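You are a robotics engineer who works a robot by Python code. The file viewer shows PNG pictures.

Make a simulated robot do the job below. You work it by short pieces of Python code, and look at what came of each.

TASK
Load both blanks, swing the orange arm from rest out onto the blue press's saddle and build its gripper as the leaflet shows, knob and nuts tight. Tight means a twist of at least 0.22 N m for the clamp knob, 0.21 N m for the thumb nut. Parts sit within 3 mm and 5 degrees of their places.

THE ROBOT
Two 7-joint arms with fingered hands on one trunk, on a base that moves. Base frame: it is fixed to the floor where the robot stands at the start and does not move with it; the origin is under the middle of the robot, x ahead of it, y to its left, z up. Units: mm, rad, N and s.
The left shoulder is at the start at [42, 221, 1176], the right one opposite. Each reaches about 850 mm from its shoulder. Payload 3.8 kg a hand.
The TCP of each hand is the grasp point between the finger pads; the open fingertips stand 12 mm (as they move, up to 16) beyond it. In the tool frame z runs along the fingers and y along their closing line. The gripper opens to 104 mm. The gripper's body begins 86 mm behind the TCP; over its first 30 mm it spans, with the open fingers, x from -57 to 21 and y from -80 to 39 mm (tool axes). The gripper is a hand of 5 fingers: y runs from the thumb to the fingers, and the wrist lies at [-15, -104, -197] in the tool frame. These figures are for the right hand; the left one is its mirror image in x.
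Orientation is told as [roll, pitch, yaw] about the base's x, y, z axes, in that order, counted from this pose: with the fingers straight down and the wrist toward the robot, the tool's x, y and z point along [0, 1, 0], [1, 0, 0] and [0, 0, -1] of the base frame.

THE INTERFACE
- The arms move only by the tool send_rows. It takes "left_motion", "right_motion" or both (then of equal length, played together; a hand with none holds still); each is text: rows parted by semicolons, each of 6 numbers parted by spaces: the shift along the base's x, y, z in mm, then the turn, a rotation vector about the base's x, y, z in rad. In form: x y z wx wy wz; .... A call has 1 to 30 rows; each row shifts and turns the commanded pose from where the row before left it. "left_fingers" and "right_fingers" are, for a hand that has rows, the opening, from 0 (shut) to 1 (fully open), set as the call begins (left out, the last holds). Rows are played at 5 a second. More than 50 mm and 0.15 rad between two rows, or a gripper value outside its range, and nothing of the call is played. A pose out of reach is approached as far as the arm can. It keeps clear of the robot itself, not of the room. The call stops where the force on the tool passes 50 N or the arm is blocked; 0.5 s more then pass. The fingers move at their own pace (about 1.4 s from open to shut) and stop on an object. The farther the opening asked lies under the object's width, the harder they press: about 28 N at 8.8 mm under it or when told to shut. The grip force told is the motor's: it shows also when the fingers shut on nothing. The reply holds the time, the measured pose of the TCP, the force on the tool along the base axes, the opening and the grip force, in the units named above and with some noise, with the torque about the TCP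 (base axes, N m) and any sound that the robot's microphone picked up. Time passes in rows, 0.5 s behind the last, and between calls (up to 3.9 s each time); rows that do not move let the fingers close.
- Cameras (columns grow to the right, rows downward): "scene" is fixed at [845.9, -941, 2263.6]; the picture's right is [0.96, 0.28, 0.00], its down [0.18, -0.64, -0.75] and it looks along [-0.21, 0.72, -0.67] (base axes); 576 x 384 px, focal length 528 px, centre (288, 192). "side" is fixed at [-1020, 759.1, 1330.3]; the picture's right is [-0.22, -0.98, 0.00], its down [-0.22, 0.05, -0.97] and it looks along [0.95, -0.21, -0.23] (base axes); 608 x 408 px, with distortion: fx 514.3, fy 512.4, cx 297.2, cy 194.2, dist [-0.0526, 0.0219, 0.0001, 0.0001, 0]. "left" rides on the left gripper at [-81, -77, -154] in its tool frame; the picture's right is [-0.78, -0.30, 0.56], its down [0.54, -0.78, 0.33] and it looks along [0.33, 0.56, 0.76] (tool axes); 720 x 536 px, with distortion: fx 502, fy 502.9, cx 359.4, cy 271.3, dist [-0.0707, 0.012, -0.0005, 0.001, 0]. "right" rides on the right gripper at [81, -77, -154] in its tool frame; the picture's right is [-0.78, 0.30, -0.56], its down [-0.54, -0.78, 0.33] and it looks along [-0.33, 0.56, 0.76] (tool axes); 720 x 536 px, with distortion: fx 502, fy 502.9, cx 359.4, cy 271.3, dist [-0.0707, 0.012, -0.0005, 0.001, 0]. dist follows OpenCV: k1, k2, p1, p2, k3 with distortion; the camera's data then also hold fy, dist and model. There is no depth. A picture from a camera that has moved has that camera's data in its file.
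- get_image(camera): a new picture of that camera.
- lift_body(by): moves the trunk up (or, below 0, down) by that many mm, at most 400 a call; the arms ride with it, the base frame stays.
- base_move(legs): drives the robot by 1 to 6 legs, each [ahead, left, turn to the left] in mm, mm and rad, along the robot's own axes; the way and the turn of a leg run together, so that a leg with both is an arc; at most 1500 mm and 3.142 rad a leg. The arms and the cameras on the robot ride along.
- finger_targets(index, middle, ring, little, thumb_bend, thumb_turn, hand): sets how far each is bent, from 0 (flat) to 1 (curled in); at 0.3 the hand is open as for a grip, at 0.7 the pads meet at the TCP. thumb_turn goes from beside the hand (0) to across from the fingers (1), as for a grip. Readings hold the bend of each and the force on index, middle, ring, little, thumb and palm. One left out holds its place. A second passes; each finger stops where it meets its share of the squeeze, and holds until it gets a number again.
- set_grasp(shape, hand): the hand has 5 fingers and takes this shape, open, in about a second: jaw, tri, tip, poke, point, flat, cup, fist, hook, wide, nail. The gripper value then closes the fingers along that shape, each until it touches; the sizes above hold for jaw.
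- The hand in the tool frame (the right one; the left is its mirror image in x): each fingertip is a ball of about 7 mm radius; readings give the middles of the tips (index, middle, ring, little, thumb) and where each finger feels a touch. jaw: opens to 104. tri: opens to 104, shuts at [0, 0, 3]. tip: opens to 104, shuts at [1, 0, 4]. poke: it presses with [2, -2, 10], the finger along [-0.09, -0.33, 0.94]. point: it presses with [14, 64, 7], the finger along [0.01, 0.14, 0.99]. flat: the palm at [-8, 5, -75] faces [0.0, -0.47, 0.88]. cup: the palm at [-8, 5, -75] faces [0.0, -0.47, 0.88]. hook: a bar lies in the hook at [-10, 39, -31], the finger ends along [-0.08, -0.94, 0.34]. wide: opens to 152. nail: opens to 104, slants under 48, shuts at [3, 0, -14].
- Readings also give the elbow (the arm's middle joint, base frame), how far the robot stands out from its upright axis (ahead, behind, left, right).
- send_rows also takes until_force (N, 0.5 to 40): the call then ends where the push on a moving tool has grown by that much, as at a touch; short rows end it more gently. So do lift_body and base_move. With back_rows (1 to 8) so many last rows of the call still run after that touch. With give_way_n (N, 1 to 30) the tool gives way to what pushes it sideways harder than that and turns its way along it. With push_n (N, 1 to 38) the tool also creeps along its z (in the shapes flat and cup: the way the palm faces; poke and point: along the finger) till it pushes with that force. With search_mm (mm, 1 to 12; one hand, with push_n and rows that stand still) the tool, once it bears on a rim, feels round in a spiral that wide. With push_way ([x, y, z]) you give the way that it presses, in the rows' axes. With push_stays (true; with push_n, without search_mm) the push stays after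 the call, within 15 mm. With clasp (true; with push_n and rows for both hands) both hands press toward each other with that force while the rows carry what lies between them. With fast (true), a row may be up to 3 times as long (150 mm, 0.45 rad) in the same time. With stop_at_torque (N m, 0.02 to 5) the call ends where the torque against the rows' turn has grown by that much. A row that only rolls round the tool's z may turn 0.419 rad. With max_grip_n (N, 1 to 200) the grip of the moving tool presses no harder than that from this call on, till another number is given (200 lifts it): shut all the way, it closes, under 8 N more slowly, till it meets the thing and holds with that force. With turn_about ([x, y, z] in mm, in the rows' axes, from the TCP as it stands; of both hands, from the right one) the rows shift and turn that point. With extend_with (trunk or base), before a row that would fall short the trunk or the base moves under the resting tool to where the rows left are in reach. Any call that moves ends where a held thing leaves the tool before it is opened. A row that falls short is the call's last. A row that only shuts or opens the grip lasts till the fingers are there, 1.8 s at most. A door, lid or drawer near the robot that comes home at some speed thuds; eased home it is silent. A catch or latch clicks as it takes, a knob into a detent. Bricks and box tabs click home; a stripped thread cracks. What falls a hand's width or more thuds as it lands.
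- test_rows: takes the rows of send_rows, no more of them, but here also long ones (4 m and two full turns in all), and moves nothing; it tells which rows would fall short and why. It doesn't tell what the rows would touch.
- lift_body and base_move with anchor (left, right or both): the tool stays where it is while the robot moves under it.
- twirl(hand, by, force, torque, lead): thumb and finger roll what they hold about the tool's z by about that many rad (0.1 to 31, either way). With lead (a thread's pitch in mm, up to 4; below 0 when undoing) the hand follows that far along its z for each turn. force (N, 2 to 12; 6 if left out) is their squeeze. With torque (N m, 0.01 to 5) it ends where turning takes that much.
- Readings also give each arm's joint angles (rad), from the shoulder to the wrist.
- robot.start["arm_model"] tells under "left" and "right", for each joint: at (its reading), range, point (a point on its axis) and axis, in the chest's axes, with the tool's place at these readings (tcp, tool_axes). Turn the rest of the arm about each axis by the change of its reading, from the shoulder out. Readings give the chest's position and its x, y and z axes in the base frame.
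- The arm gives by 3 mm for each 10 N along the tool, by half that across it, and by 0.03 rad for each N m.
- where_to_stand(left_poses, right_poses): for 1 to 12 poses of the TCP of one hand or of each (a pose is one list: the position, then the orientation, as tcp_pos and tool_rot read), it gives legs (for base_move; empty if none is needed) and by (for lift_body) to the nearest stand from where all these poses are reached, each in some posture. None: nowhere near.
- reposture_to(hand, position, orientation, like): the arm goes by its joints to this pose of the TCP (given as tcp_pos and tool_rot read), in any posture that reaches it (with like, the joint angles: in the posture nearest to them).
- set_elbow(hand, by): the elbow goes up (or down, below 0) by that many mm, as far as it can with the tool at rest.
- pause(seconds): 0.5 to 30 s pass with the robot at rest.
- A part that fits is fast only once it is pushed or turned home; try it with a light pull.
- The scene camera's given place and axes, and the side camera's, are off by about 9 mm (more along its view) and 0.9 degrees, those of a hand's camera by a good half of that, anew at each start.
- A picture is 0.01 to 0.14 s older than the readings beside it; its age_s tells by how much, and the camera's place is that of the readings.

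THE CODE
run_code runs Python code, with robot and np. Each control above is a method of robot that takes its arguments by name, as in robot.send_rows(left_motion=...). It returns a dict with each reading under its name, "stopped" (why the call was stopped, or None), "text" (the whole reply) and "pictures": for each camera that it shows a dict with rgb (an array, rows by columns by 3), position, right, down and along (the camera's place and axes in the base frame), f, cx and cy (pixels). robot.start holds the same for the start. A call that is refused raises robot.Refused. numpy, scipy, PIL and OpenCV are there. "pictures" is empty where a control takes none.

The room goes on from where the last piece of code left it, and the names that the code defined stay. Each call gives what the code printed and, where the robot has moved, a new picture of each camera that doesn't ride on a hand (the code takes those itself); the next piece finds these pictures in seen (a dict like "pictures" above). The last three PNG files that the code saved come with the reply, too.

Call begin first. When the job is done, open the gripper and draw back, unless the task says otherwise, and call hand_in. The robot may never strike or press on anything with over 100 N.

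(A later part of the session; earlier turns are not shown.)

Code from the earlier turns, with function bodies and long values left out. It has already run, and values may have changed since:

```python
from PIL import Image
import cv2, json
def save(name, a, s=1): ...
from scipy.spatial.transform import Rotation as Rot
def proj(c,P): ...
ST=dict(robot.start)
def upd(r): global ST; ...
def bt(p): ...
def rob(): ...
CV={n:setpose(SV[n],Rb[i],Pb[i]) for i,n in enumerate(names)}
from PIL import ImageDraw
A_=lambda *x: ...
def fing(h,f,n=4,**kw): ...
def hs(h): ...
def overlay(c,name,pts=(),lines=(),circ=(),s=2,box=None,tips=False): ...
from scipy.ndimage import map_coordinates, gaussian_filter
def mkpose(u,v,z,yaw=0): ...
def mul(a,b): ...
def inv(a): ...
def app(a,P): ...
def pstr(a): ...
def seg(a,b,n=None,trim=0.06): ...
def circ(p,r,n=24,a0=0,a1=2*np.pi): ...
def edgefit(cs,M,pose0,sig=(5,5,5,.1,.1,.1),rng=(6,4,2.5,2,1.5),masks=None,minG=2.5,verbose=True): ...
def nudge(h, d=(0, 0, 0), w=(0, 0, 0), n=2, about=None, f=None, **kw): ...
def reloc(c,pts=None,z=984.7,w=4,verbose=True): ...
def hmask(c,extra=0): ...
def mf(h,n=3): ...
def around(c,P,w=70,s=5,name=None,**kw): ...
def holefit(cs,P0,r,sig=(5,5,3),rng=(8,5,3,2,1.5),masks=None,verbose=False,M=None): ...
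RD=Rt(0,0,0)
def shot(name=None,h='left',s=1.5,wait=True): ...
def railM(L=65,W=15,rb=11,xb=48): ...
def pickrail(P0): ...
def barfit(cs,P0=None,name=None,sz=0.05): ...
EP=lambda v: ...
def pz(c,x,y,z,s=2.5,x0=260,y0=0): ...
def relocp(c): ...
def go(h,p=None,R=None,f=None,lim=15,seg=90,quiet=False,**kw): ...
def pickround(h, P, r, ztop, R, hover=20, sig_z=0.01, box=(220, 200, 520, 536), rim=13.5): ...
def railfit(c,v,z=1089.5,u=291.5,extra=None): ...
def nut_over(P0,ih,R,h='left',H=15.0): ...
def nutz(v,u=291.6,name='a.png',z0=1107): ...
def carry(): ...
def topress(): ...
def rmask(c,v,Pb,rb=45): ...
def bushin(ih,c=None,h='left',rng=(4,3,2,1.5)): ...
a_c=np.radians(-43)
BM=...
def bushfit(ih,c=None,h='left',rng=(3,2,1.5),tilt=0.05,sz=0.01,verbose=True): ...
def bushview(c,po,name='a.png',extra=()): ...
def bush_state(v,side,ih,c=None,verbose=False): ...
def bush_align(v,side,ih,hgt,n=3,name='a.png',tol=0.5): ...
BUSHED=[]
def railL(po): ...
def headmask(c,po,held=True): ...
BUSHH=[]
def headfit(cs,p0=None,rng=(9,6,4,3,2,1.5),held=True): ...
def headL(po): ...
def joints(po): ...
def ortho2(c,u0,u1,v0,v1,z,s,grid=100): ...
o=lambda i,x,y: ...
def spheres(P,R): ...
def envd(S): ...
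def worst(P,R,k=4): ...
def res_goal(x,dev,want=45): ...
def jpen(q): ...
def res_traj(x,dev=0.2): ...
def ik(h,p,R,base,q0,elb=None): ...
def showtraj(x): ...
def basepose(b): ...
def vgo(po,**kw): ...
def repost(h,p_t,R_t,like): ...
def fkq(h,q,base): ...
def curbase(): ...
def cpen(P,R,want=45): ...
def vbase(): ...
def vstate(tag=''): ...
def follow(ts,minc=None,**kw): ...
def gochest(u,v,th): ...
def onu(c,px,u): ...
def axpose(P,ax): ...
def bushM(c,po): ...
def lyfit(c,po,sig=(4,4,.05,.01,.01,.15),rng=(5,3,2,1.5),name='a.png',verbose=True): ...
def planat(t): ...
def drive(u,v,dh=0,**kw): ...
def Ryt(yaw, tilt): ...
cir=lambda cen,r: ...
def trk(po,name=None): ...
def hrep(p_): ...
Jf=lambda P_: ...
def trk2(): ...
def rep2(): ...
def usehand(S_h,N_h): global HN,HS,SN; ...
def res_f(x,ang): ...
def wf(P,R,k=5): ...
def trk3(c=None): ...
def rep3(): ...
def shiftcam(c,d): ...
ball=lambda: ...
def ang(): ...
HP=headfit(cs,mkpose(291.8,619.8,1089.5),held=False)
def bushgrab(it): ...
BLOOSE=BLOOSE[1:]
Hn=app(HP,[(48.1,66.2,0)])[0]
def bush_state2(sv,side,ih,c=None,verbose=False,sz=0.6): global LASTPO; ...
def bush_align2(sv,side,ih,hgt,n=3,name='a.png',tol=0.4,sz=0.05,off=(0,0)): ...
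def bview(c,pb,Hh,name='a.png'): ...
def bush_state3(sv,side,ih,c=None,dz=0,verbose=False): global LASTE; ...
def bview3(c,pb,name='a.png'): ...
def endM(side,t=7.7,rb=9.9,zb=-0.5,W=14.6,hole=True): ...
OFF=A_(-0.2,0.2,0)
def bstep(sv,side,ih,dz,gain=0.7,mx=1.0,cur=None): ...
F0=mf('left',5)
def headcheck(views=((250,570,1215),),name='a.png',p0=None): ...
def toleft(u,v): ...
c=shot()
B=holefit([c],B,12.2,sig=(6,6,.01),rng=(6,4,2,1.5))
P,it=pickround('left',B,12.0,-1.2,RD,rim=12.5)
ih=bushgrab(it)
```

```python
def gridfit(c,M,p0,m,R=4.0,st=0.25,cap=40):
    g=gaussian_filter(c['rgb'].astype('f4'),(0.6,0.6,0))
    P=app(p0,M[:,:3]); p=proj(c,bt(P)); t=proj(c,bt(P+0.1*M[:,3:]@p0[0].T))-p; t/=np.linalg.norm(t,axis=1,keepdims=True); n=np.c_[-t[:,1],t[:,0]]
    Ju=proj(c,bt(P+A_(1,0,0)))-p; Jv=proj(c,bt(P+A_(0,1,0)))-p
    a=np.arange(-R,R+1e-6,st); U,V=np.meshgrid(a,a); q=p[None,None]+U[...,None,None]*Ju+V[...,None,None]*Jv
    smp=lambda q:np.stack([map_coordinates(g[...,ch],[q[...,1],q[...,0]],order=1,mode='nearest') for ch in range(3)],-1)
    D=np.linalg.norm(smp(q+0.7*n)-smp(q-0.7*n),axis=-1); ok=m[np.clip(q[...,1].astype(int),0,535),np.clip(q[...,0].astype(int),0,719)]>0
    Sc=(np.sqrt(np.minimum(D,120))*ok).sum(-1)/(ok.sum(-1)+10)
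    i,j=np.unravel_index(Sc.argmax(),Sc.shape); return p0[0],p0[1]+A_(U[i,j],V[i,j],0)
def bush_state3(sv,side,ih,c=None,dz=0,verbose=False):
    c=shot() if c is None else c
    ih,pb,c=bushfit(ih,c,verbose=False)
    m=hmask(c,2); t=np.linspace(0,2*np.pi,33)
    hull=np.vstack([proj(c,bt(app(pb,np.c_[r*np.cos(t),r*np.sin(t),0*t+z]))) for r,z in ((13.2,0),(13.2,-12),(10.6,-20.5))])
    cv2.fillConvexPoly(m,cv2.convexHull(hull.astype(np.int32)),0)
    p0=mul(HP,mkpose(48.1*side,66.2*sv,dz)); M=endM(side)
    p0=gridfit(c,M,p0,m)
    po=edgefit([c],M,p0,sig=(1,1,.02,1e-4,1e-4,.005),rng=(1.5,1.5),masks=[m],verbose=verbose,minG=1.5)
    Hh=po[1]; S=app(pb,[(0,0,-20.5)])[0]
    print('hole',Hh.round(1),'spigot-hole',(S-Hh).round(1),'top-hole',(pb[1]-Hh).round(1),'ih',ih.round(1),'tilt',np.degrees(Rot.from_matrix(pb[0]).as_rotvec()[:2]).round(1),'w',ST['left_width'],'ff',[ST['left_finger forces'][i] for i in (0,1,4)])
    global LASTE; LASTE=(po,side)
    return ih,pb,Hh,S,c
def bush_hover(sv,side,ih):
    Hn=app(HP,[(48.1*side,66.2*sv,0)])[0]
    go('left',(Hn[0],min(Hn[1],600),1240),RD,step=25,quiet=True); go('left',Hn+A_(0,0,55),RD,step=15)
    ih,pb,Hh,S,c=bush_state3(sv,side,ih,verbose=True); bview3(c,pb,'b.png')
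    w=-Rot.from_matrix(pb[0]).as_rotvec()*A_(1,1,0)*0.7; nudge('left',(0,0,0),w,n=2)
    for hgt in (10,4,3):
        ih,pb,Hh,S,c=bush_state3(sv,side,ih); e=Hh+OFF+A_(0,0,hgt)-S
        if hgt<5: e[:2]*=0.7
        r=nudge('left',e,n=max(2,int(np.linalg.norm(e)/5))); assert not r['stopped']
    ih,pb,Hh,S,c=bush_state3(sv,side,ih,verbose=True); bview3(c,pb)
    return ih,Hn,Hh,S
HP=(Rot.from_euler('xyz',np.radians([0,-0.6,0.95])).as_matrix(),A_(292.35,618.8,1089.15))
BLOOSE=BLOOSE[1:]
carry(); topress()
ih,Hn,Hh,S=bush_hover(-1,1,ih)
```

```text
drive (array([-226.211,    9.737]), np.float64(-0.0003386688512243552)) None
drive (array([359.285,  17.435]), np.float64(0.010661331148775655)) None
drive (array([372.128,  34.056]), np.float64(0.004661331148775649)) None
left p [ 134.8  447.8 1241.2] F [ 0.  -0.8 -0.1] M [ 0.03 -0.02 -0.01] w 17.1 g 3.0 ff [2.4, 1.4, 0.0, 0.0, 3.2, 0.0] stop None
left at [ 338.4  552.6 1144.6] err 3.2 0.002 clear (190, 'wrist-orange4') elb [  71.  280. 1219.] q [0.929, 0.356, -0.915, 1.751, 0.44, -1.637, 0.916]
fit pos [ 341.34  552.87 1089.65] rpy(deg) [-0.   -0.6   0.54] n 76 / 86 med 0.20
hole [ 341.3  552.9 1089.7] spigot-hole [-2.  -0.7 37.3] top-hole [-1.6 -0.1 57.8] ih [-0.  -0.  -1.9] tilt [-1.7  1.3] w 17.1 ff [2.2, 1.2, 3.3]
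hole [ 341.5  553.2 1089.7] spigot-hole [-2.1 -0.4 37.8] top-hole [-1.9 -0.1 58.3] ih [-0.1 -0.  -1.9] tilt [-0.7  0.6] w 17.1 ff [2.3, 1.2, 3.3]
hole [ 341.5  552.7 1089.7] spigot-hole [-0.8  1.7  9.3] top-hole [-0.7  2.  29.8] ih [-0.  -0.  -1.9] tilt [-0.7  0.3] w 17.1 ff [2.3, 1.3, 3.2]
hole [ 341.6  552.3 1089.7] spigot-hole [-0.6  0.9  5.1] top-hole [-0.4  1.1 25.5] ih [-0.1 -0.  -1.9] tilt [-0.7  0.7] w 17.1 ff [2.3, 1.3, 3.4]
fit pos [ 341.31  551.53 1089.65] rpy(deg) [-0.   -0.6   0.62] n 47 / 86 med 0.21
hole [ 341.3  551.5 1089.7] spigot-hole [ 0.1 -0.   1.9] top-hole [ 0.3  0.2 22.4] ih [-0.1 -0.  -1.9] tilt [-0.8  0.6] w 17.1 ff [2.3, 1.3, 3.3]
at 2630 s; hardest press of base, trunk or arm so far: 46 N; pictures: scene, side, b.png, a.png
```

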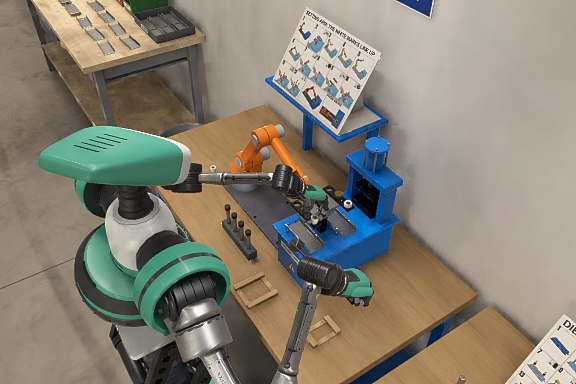

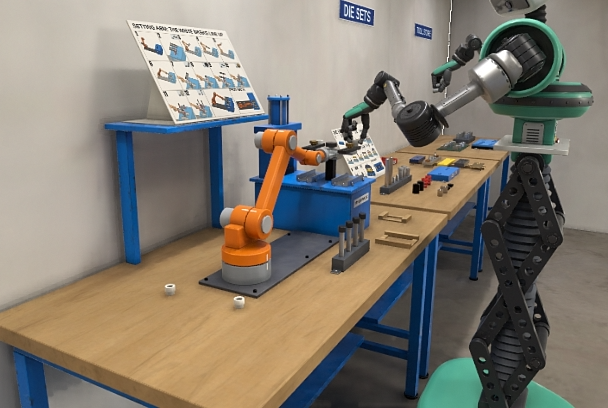

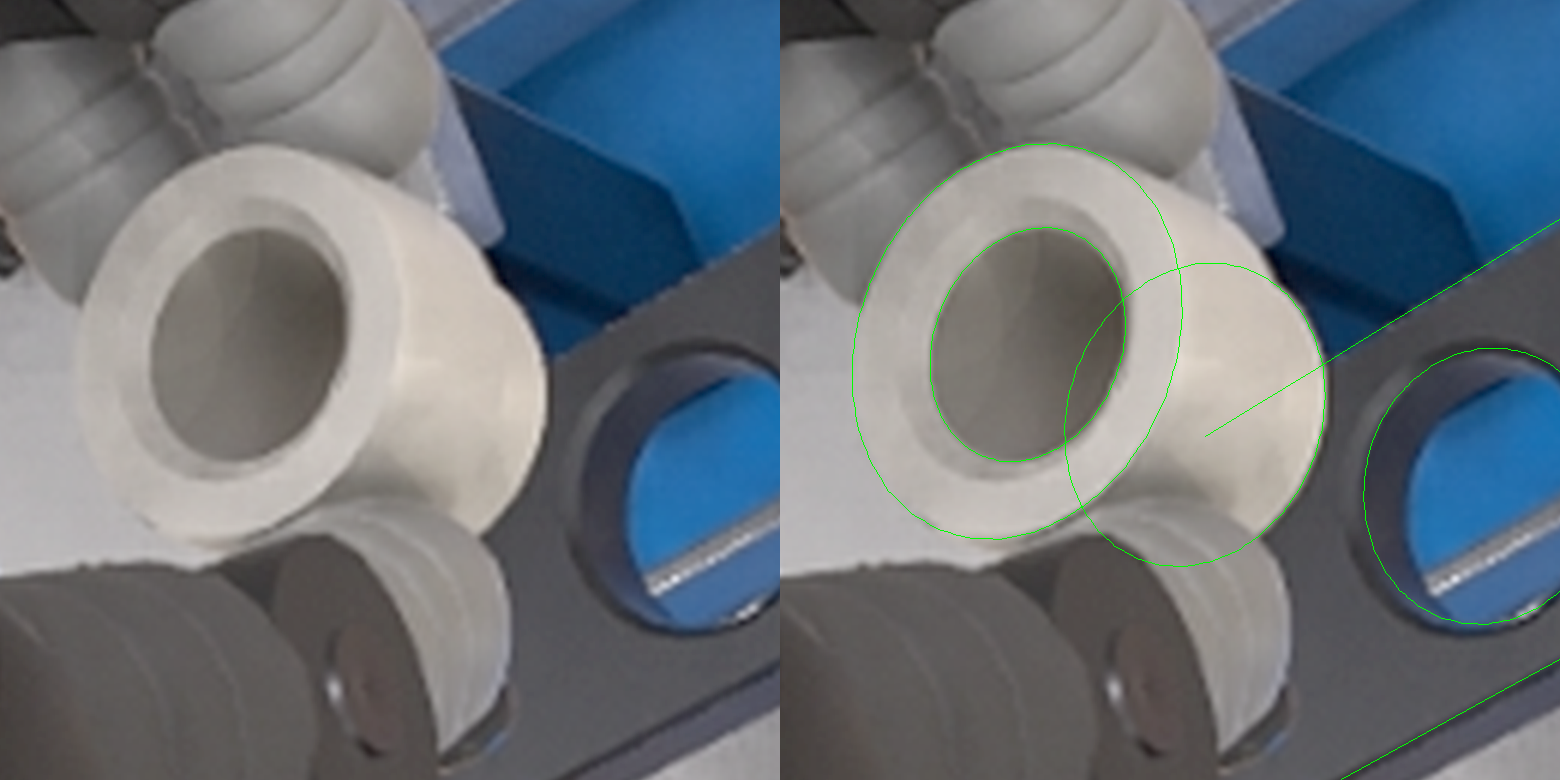

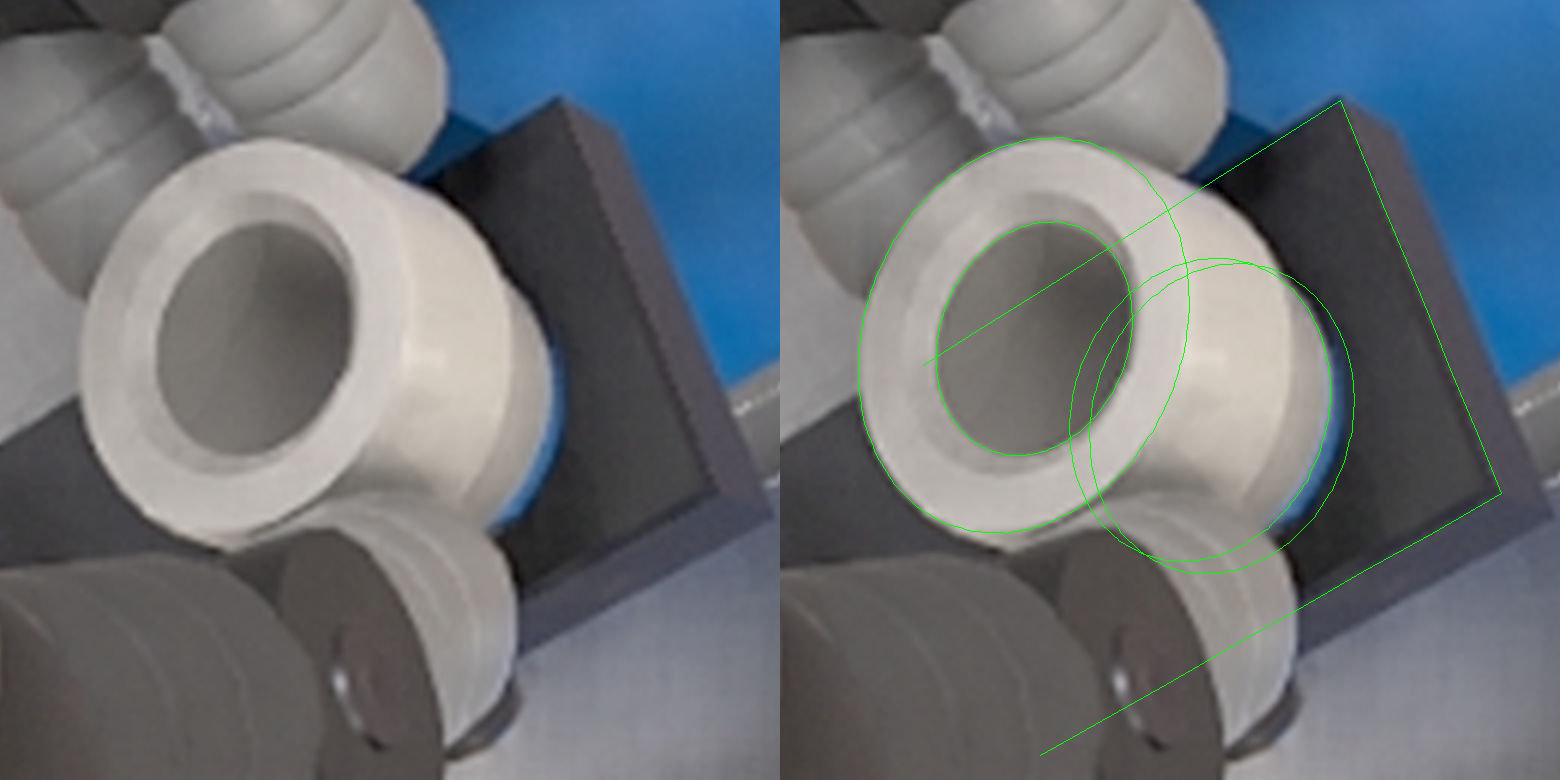

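```python
OFF=A_(-0.35,0.4,0)
def bush_down(sv,side,ih,Hh,S,zend=-3.8,n=12):
    global F0
    F0=mf('left',5)
    for i in range(n):
        inside=(S-Hh)[2]<-1.2
        ih,pb,Hh,S,c,F_=bstep(sv,side,ih,-0.8,gain=0.0 if inside else 0.45,mx=0.5,cur=(Hh,S))
        if np.linalg.norm(F_)>1.1 or (S-Hh)[2]<zend: break
    bview3(c,pb); return ih,Hh,S,F_
ih,Hh,S,F_=bush_down(-1,1,ih,Hh,S)
```

```text
hole [ 341.8  552.5 1089.7] spigot-hole [-0.3  0.5  2. ] top-hole [-0.   0.8 22.5] ih [-0.1 -0.  -1.9] tilt [-0.7  0.7] w 17.1 ff [2.2, 1.2, 3.3]
   d [-0.2  0.2 -0.8] F [-0.   0.2 -0.4]
hole [ 341.3  552.  1089.7] spigot-hole [-0.7  0.9  0.8] top-hole [-0.4  0.9 21.3] ih [ 0.5  0.2 -1.9] tilt [-0.   0.7] w 16.7 ff [1.5, 1.0, 2.9]
   d [-0.  -0.1 -0.8] F [ 0.2 -0.1  0. ]
hole [ 341.5  552.3 1089.7] spigot-hole [-0.2  0.6  0.1] top-hole [ 0.3  0.7 20.6] ih [ 0.5  0.1 -1.9] tilt [-0.3  1.4] w 16.6 ff [1.6, 1.3, 2.9]
   d [ 0.2 -0.2 -0.8] F [0.1 0.2 0.5]
hole [ 340.4  552.3 1089.7] spigot-hole [-0.7  0.8 -0.8] top-hole [ 0.7  0.6 19.7] ih [ 0.4  0.1 -1.9] tilt [0.4 3.8] w 16.6 ff [1.4, 1.2, 2.9]
   d [-0.1 -0.1 -0.8] F [-0.2 -0.2 -0. ]
hole [ 341.9  551.4 1089.7] spigot-hole [-0.   0.9 -2.8] top-hole [ 0.2  0.9 17.7] ih [ 0.6  0.2 -1.9] tilt [-0.2  0.7] w 16.6 ff [1.4, 1.3, 2.9]
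   d [ 0.2 -0.2 -0.8] F [ 0.2  0.1 -0.2]
hole [ 342.   551.3 1089.7] spigot-hole [-0.5  0.8 -3.1] top-hole [ 0.3  1.1 17.4] ih [ 0.1  0.2 -1.9] tilt [-0.7  2.3] w 16.1 ff [1.8, 1.0, 2.8]
   d [-0.  -0.  -0.8] F [ 0.1 -0.4  0.1]
hole [ 341.6  551.8 1089.7] spigot-hole [-0.4  0.4 -3.8] top-hole [ 0.3  0.9 16.7] ih [ 0.4  0.3 -1.9] tilt [-1.3  2. ] w 16.1 ff [1.7, 1.2, 3.1]
   d [ 0.  -0.  -0.8] F [-0.4 -0.3 -0.2]
hole [ 341.5  551.8 1089.7] spigot-hole [-0.3  0.4 -3.8] top-hole [ 0.4  0.8 16.7] ih [ 0.4  0.3 -1.9] tilt [-1.2  1.9] w 16.1 ff [1.7, 1.2, 3.0]
   d [ 0.  -0.  -0.8] F [-0.3 -0.2  0.2]
hole [ 341.2  551.5 1089.7] spigot-hole [ 1.2 -0.5 -5.3] top-hole [-0.   0.9 15.1] ih [ 0.8  0.2 -1.9] tilt [-4.1 -3.3] w 15.9 ff [0.7, 1.1, 1.8]
   d [-0.  -0.  -0.8] F [0.1 0.  0.3]
at 2643 s; hardest press of base, trunk or arm so far: 46 N; pictures: scene, side, a.png
```

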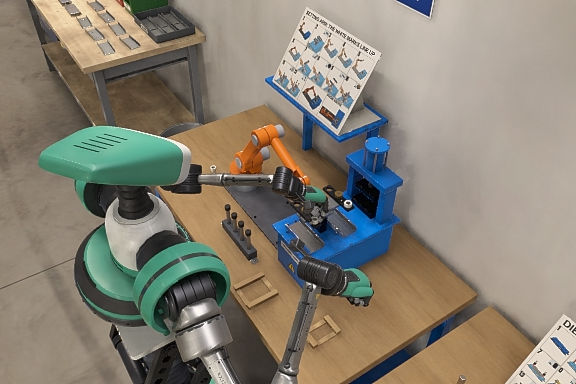

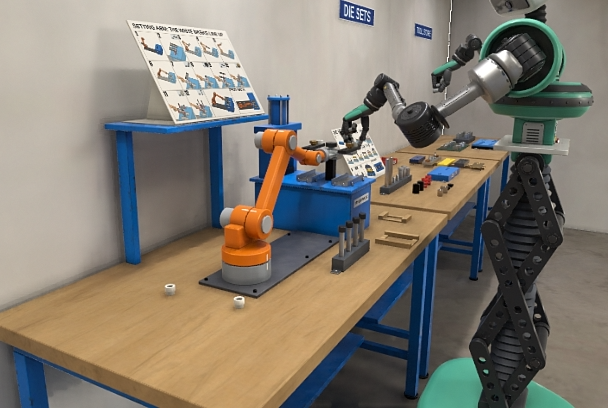

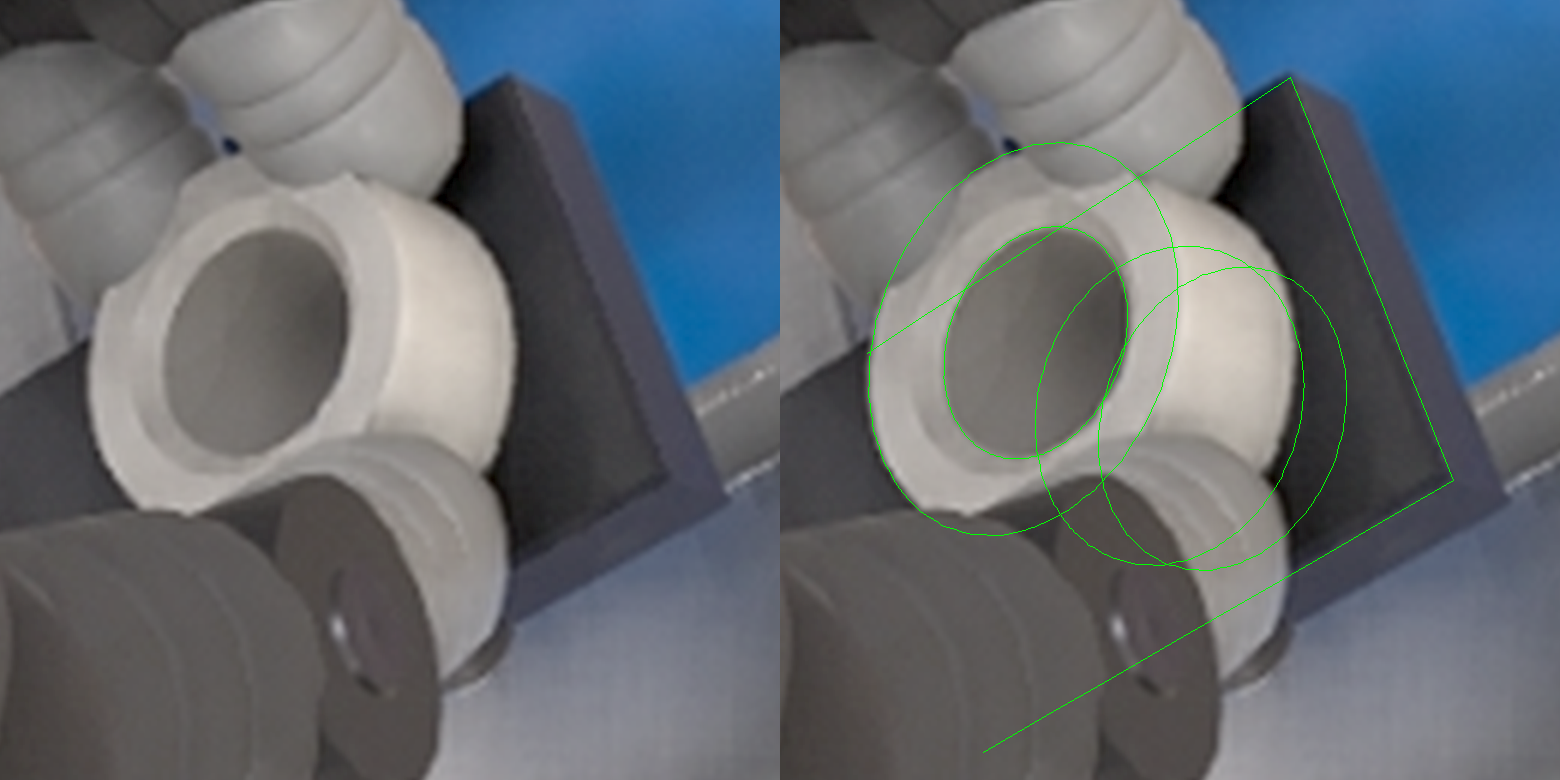

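```python
r=fing('left',0.33,n=5); hs('left')
c=shot(); pb=edgefit([c],BM[:66],(np.eye(3),Hh+A_(0,0,12)),sig=(3,3,.01,.05,.05,1e-4),rng=(4,3,2,1.5),minG=1.5); print((pb[1]-Hh).round(1))
around(c,Hh+A_(0,0,10),80,6,'a.png',circ=[(Hh+A_(0,0,12),12.1)]);
```

```text
left p [ 341.6  552.4 1103.2] F [ 0.9 -0.1 -0.1] M [ 0.01 -0.02  0.02] w 34.8 g 0.1 ff [0.0, 0.0, 0.1, 0.1, 0.1, 0.0] stop None
fit pos [ 340.35  552.89 1101.65] rpy(deg) [-0.51  0.55 -0.  ] n 65 / 66 med 0.22
[-0.8  1.4 12. ]
at 2646 s; hardest press of base, trunk or arm so far: 46 N; pictures: scene, side, a.png
```

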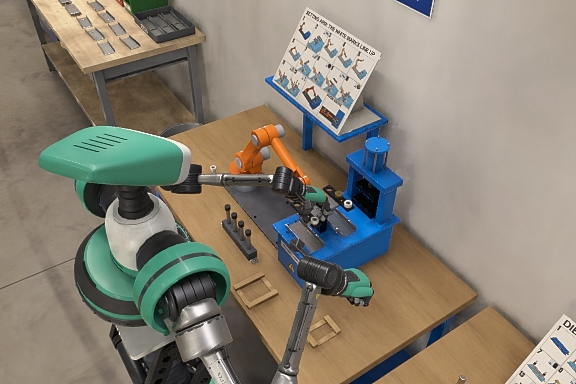

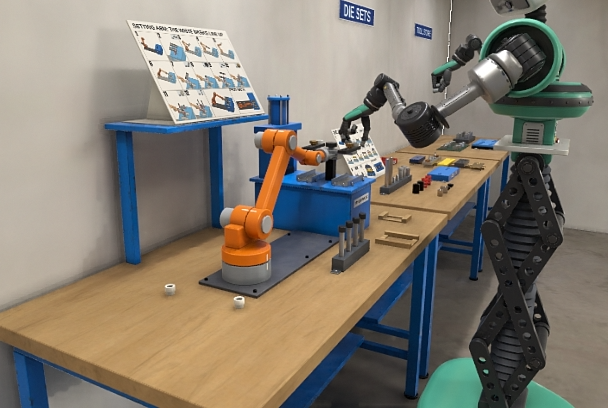

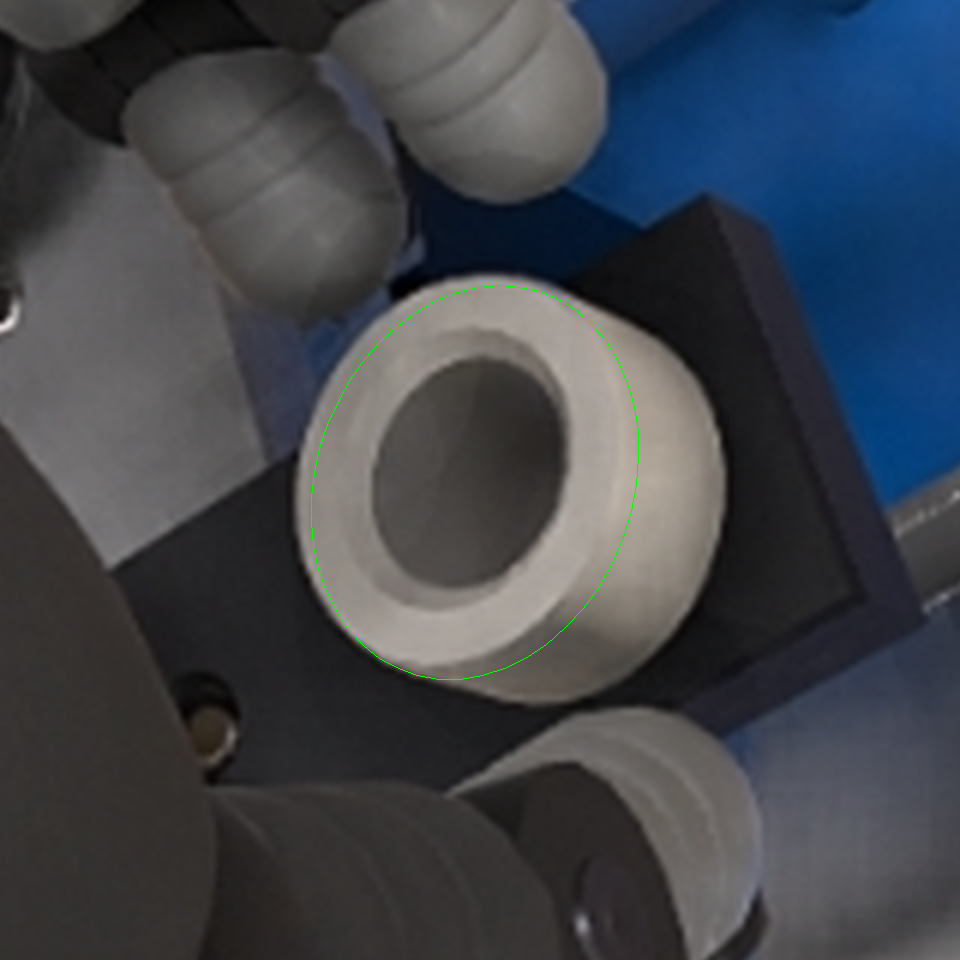

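```python
r=nudge('left',(0,0,24),n=4); r=nudge('left',(0,0,60),n=4); hs('left')
BUSHH.append((48.1,-66.2)); BUSHED.append(Hn)
po,cs=headcheck(((330,570,1190),(250,570,1205)))
BT=np.vstack([circ((0,0,0),12.1,28),circ((0,0,-1.5),7.2,28)])
for b in BUSHH:
    p0=mul(po,mkpose(*b,12)); pb=edgefit(cs,BT,p0,sig=(3,3,3,.05,.05,1e-4),rng=(3,2,1.5),minG=1.5,verbose=False,masks=[hmask(c_) for c_ in cs]); print(b,pstr(mul(inv(po),pb)))
```

```text
left p [ 341.4  553.4 1187.3] F [-0.1 -0.1 -0.2] M [-0.   -0.03 -0.01] w 34.8 g 0.0 ff [0.0, 0.0, 0.0, 0.0, 0.0, 0.1] stop None
fit pos [ 292.19  618.97 1089.05] rpy(deg) [-0.2  -0.17  0.95] n 548 / 1104 med 0.48
head [ 292.2  619.  1089. ] pitch -0.2 W [ 152.  1070.6] [-0.2  -0.17  0.95]
(48.1, 66.2) pos [47.88 66.46 12.47] rpy(deg) [ 0.91 -0.2  -0.  ]
(48.1, -66.2) pos [ 48.   -66.44  12.18] rpy(deg) [-0.19 -0.25  0.  ]
at 2652 s; hardest press of base, trunk or arm so far: 46 N; pictures: scene, side, a.png
```

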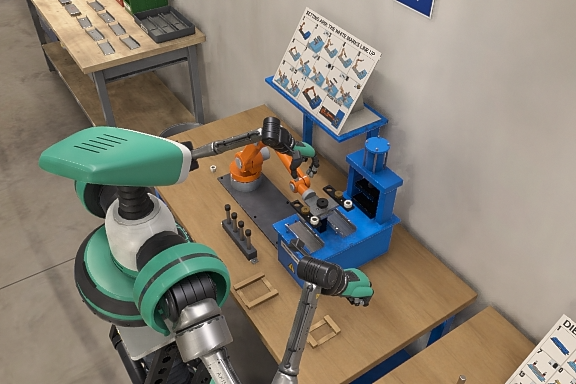

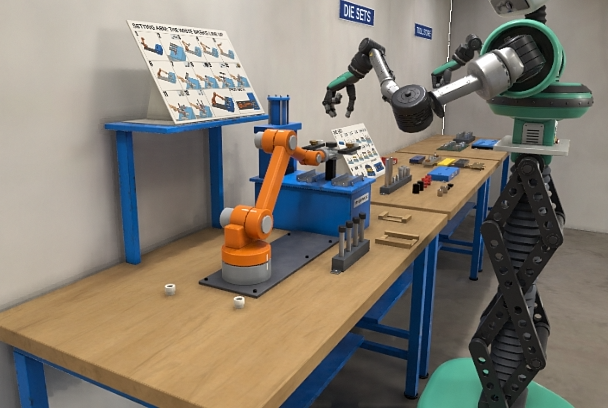

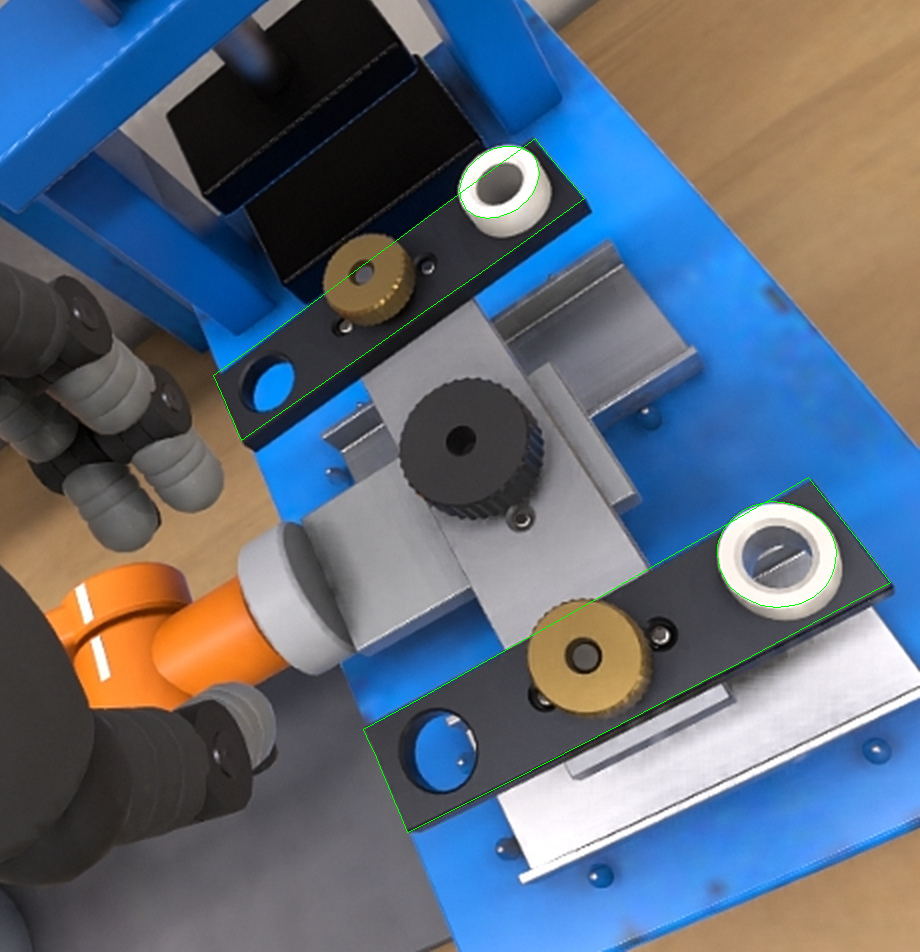

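```python
HP=po
fing('left',0.45); toleft(-200,50)
B=BLOOSE[0]
go('left',(B[0]-30,450,1050),RD,step=25); go('left',(B[0],B[1]-15,960),RD,step=25); c=shot(); B=holefit([c],B,12.2,sig=(6,6,.01),rng=(6,4,2,1.5)); print(B)
go('left',B+A_(0,0,45),RD,step=15)
P,it=pickround('left',B,12.0,-1.2,RD,rim=12.5)
```

```text
drive (array([373.752,   5.237]), np.float64(-0.001338668851224356)) None
drive (array([-206.338,    3.97 ]), np.float64(0.022661331148775665)) None
drive (array([-199.986,   48.752]), np.float64(-0.003338668851224358)) None
left p [-438.  475. 1241.] F [ 0.8 -0.5 -0.1] M [ 0.02  0.01 -0.04] w 46.1 g 0.0 ff [0.0, 0.0, 0.0, 0.0, 0.0, 0.0] stop None
left at [-398.2  450.9 1049.5] err 1.1 0.002 clear (256, 'cam-orange0') elb [-653.  129. 1211.] q [0.211, 0.977, -0.569, 2.281, 0.431, -1.326, 0.923]
left at [-369.8  525.8  958.5] err 1.9 0.002 clear (135, 'cam-orange0') elb [-591.  163. 1164.] q [0.339, 0.686, -0.726, 1.847, 0.276, -1.159, 0.822]
[-368.28  540.63  821.  ]
left at [-368.9  540.   864.8] err 1.5 0.003 clear (73, 'cam-orange0') elb [-560.  169. 1142.] q [0.337, 0.564, -0.799, 1.522, 0.171, -0.911, 0.833]
[-367.8  540.6  821. ] [ -0.1   0.2 -20.7]
left p [-368.1  540.9  819.8] F [0.  0.3 0.2] M [ 0.05 -0.01 -0.02] w 46.1 g 0.0 ff [0.1, 0.0, 0.0, 0.0, 0.0, 0.0] stop None
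[-367.8  540.6  821. ] in tool [ 0.2  0.3 -0.5]
at 2679 s; hardest press of base, trunk or arm so far: 46 N; pictures: scene, side, a.png
```

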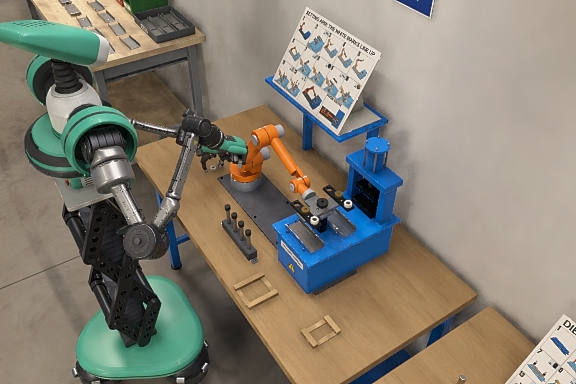

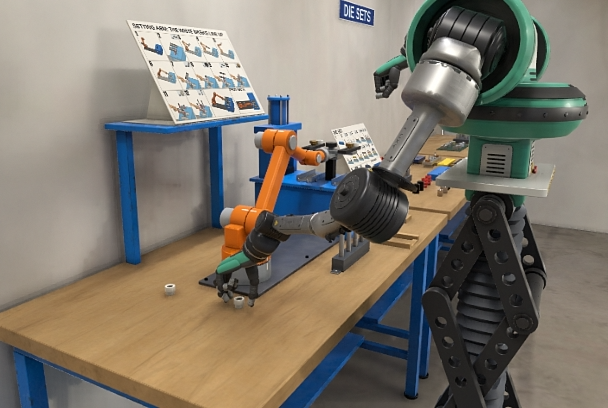

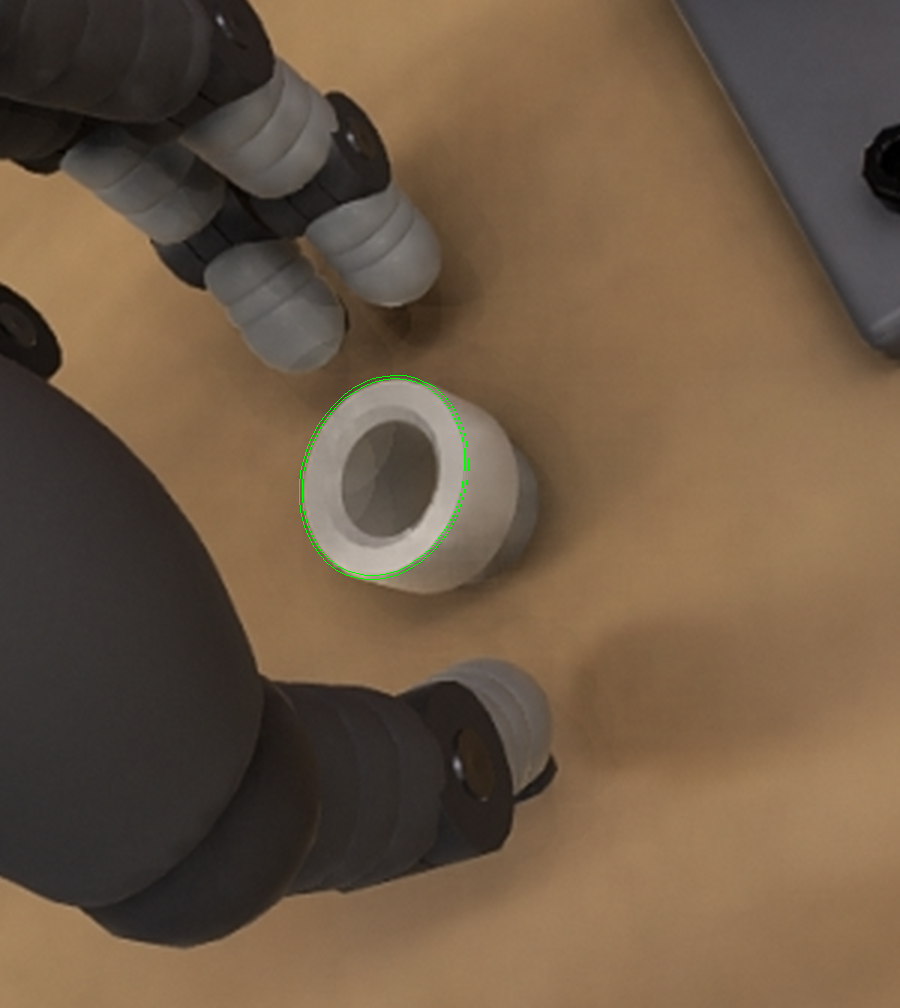

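```python
ih=bushgrab(it)
```

```text
[ 0.5  0.5 -1.3]
left p [-368.5  541.   820.5] F [-0.7  1.1  0.7] M [-0.01 -0.02 -0.06] w 17.8 g 3.3 ff [0.7, 2.9, 0.0, 0.1, 3.6, 0.0] stop None
[[-8.2, 16.1, 4.4], [9.3, 13.7, 4.7], [24.7, -5.8, -60.7], [36.8, -7.1, -65.9], [0.4, -18.7, 2.6]] [[-6.1, 9.4, 3.5], [5.9, 10.6, 3.9], None, None, [-0.7, -13.4, 3.2]]
left p [-369.3  540.   850.8] F [-0.2 -0.6  0.2] M [-0.01  0.02  0.02] w 17.3 g 2.8 ff [0.5, 2.9, 0.0, 0.0, 3.3, 0.0] stop None
fit pos [-368.79  539.    851.76] rpy(deg) [-1.69 -0.03  0.  ] n 75 / 76 med 0.27
[-0.43 -1.56 -2.22] [[-9.6, 16.6, 4.6], [9.3, 13.7, 4.7], [25.0, -6.7, -60.7], [36.0, -7.2, -67.6], [-0.1, -20.3, 3.0]] [[-6.3, 10.3, 3.6], [6.0, 10.6, 3.7], None, None, [-1.0, -12.5, 3.0]]
at 2685 s; hardest press of base, trunk or arm so far: 46 N; pictures: scene, side, a.png
```

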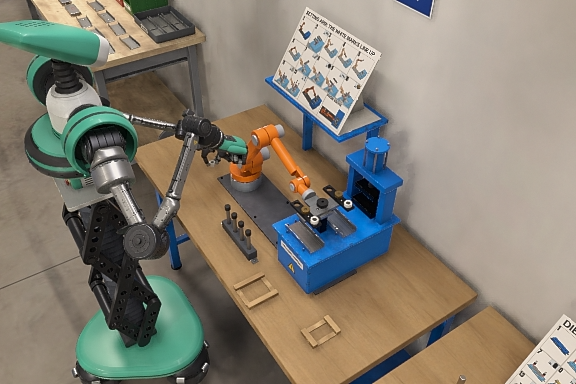

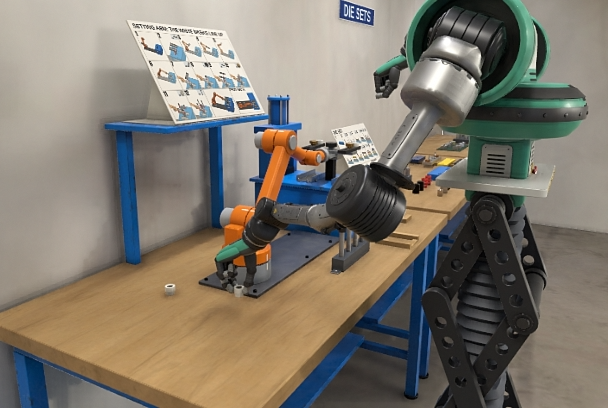

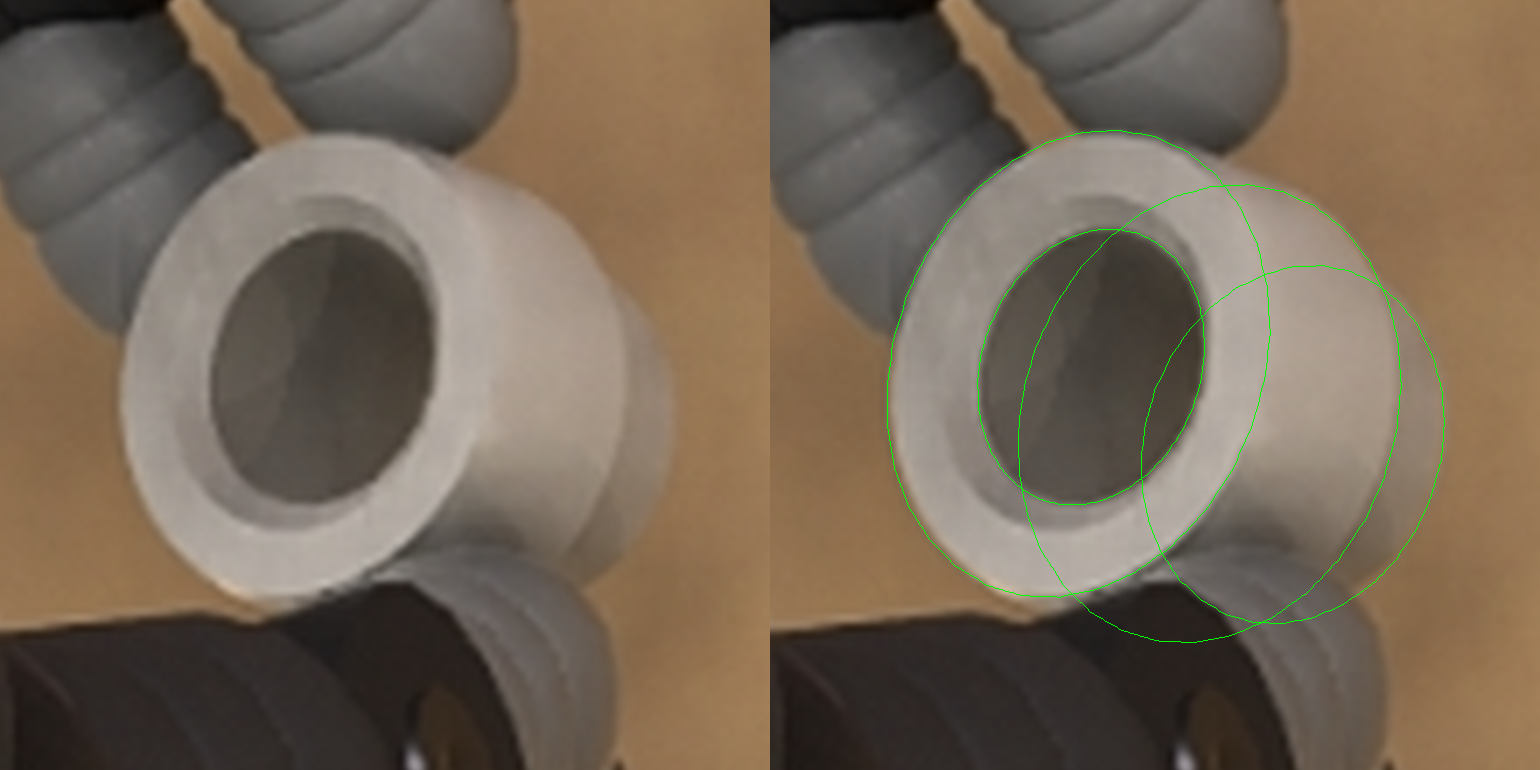

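```python
nudge('left',(0,0,-24),n=4)
for i in range(3):
    upd(robot.pause(seconds=3)); ih,pb,c=bushfit(ih,verbose=False); print(ih.round(2),np.degrees(Rot.from_matrix(pb[0]).as_rotvec()).round(1),ST['left_finger forces'],ST['left_width'])
```

```text
[-0.19 -1.55 -2.22] [-0.8 -1.   0. ] [0.6, 2.6, 0.0, 0.1, 3.2, 0.1] 17.3
[-0.18 -1.56 -2.22] [-0.8 -1.   0. ] [0.6, 2.6, 0.1, 0.0, 3.2, 0.1] 17.3
[-0.19 -1.55 -2.22] [-0.9 -1.   0. ] [0.6, 2.6, 0.0, 0.1, 3.2, 0.0] 17.3
at 2697 s; hardest press of base, trunk or arm so far: 46 N; pictures: scene, side
```

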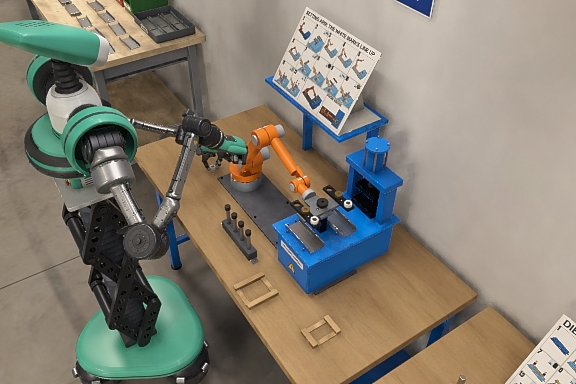

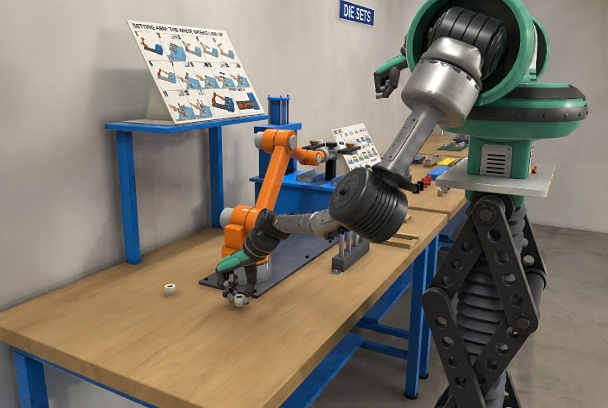

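```python
def leftM(W=14.6,t=7.7):
    return np.vstack([seg((-10,W,0),(112,W,0),50),seg((-10,-W,0),(112,-W,0),30),seg((-10,-W,-t),(112,-W,-t),40),seg((112.9,-W,0),(112.9,W,0),24),circ((32.1,0,0),4.1,12),circ((64.1,0,0),4.1,12),circ((0,0,-0.5),9.9,20,a_c-1.2,a_c+1.2),circ((96.2,0,10.5),7.2,20)])
def bush_state3(sv,side,ih,c=None,dz=0,verbose=False):
    c=shot() if c is None else c
    ih,pb,c=bushfit(ih,c,verbose=False)
    m=hmask(c,2); t=np.linspace(0,2*np.pi,33)
    def cyl(po,rz,val=0):
        hull=np.vstack([proj(c,bt(app(po,np.c_[r*np.cos(t),r*np.sin(t),0*t+z]))) for r,z in rz]); cv2.fillConvexPoly(m,cv2.convexHull(hull.astype(np.int32)),val)
    cyl(pb,((13.2,0),(13.2,-12),(10.6,-20.5)))
    p0=mul(HP,mkpose(48.1*side,66.2*sv,dz)); M=endM(side) if side>0 else leftM()
    if side<0:
        cyl(mul(HP,mkpose(0,66.2*sv,0)),((14.5,0),(14.5,17))); cyl(mul(HP,mkpose(48.1,66.2*sv,0)),((14.5,0),(14.5,12.5))); cyl(mul(HP,mkpose(48.1,66.2*sv,0)),((9,10.5),(9,10.6)),255)
        cyl(mul(HP,mkpose(0,0,0)),((21,-8),(21,15)))
    p0=gridfit(c,M,p0,m)
    po=edgefit([c],M,p0,sig=(1,1,.02,1e-4,1e-4,.005),rng=(1.5,1.5),masks=[m],verbose=verbose,minG=1.5)
    Hh=po[1]; S=app(pb,[(0,0,-20.5)])[0]
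    print('hole',Hh.round(1),'spigot-hole',(S-Hh).round(1),'top-hole',(pb[1]-Hh).round(1),'ih',ih.round(1),'tilt',np.degrees(Rot.from_matrix(pb[0]).as_rotvec()[:2]).round(1),'w',ST['left_width'],'ff',[ST['left_finger forces'][i] for i in (0,1,4)])
    global LASTE,LASTM; LASTE=(po,side); LASTM=(M,m)
    return ih,pb,Hh,S,c
def ptsview(c,name='c.png',s=3,box=(280,150,720,480)):
    M,m=LASTM; P=app(LASTE[0],M[:,:3]); p=proj(c,bt(P)); im=Image.fromarray((255*(c['rgb']/255.)**0.7).astype(np.uint8)).resize((720*s,536*s),Image.LANCZOS); d=ImageDraw.Draw(im)
    for x,y in p:
        if 0<=x<720 and 0<=y<536 and m[int(y),int(x)]: X,Y=(x+.5)*s-.5,(y+.5)*s-.5; d.ellipse([X-1,Y-1,X+1,Y+1],fill=(0,255,0))
    im.crop([b*s for b in box]).save(name)
BLOOSE=BLOOSE[1:]
nudge('left',(0,0,40),n=4); go('left',(-400,480,950),RD,step=20,quiet=True)
carry(); topress()
sv,side=1,-1
Hn=app(HP,[(48.1*side,66.2*sv,0)])[0]
go('left',(Hn[0],600,1240),RD,step=25,quiet=True); go('left',Hn+A_(0,0,55),RD,step=15)
ih,pb,Hh,S,c=bush_state3(sv,side,ih,verbose=True); ptsview(c)
```

```text
drive (array([-203.28 ,   12.335]), np.float64(-0.004338668851224359)) None
drive (array([369.311,   8.663]), np.float64(-0.0003386688512243552)) None
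drive (array([366.686,  32.234]), np.float64(-0.002338668851224357)) None
left p [ 130.4  453.1 1236.3] F [-0.2  0.1 -0.6] M [-0.04 -0.03  0.01] w 17.3 g 3.3 ff [0.6, 2.4, 0.0, 0.0, 2.8, 0.0] stop None
left at [ 243.9  686.8 1143.9] err 2.6 0.006 clear (123, 'wrist-box3') elb [  74.  302. 1263.] q [1.066, 0.333, -0.794, 1.21, 0.545, -1.332, 0.555]
fit pos [ 242.83  683.06 1088.68] rpy(deg) [-0.2  -0.17  1.38] n 140 / 208 med 0.42
hole [ 242.8  683.1 1088.7] spigot-hole [ 1.2  0.1 36.8] top-hole [ 1.2  0.7 57.3] ih [-0.6 -1.3 -2.2] tilt [-1.7 -0.1] w 17.3 ff [0.6, 2.2, 2.9]
at 2718 s; hardest press of base, trunk or arm so far: 46 N; pictures: scene, side, c.png
```

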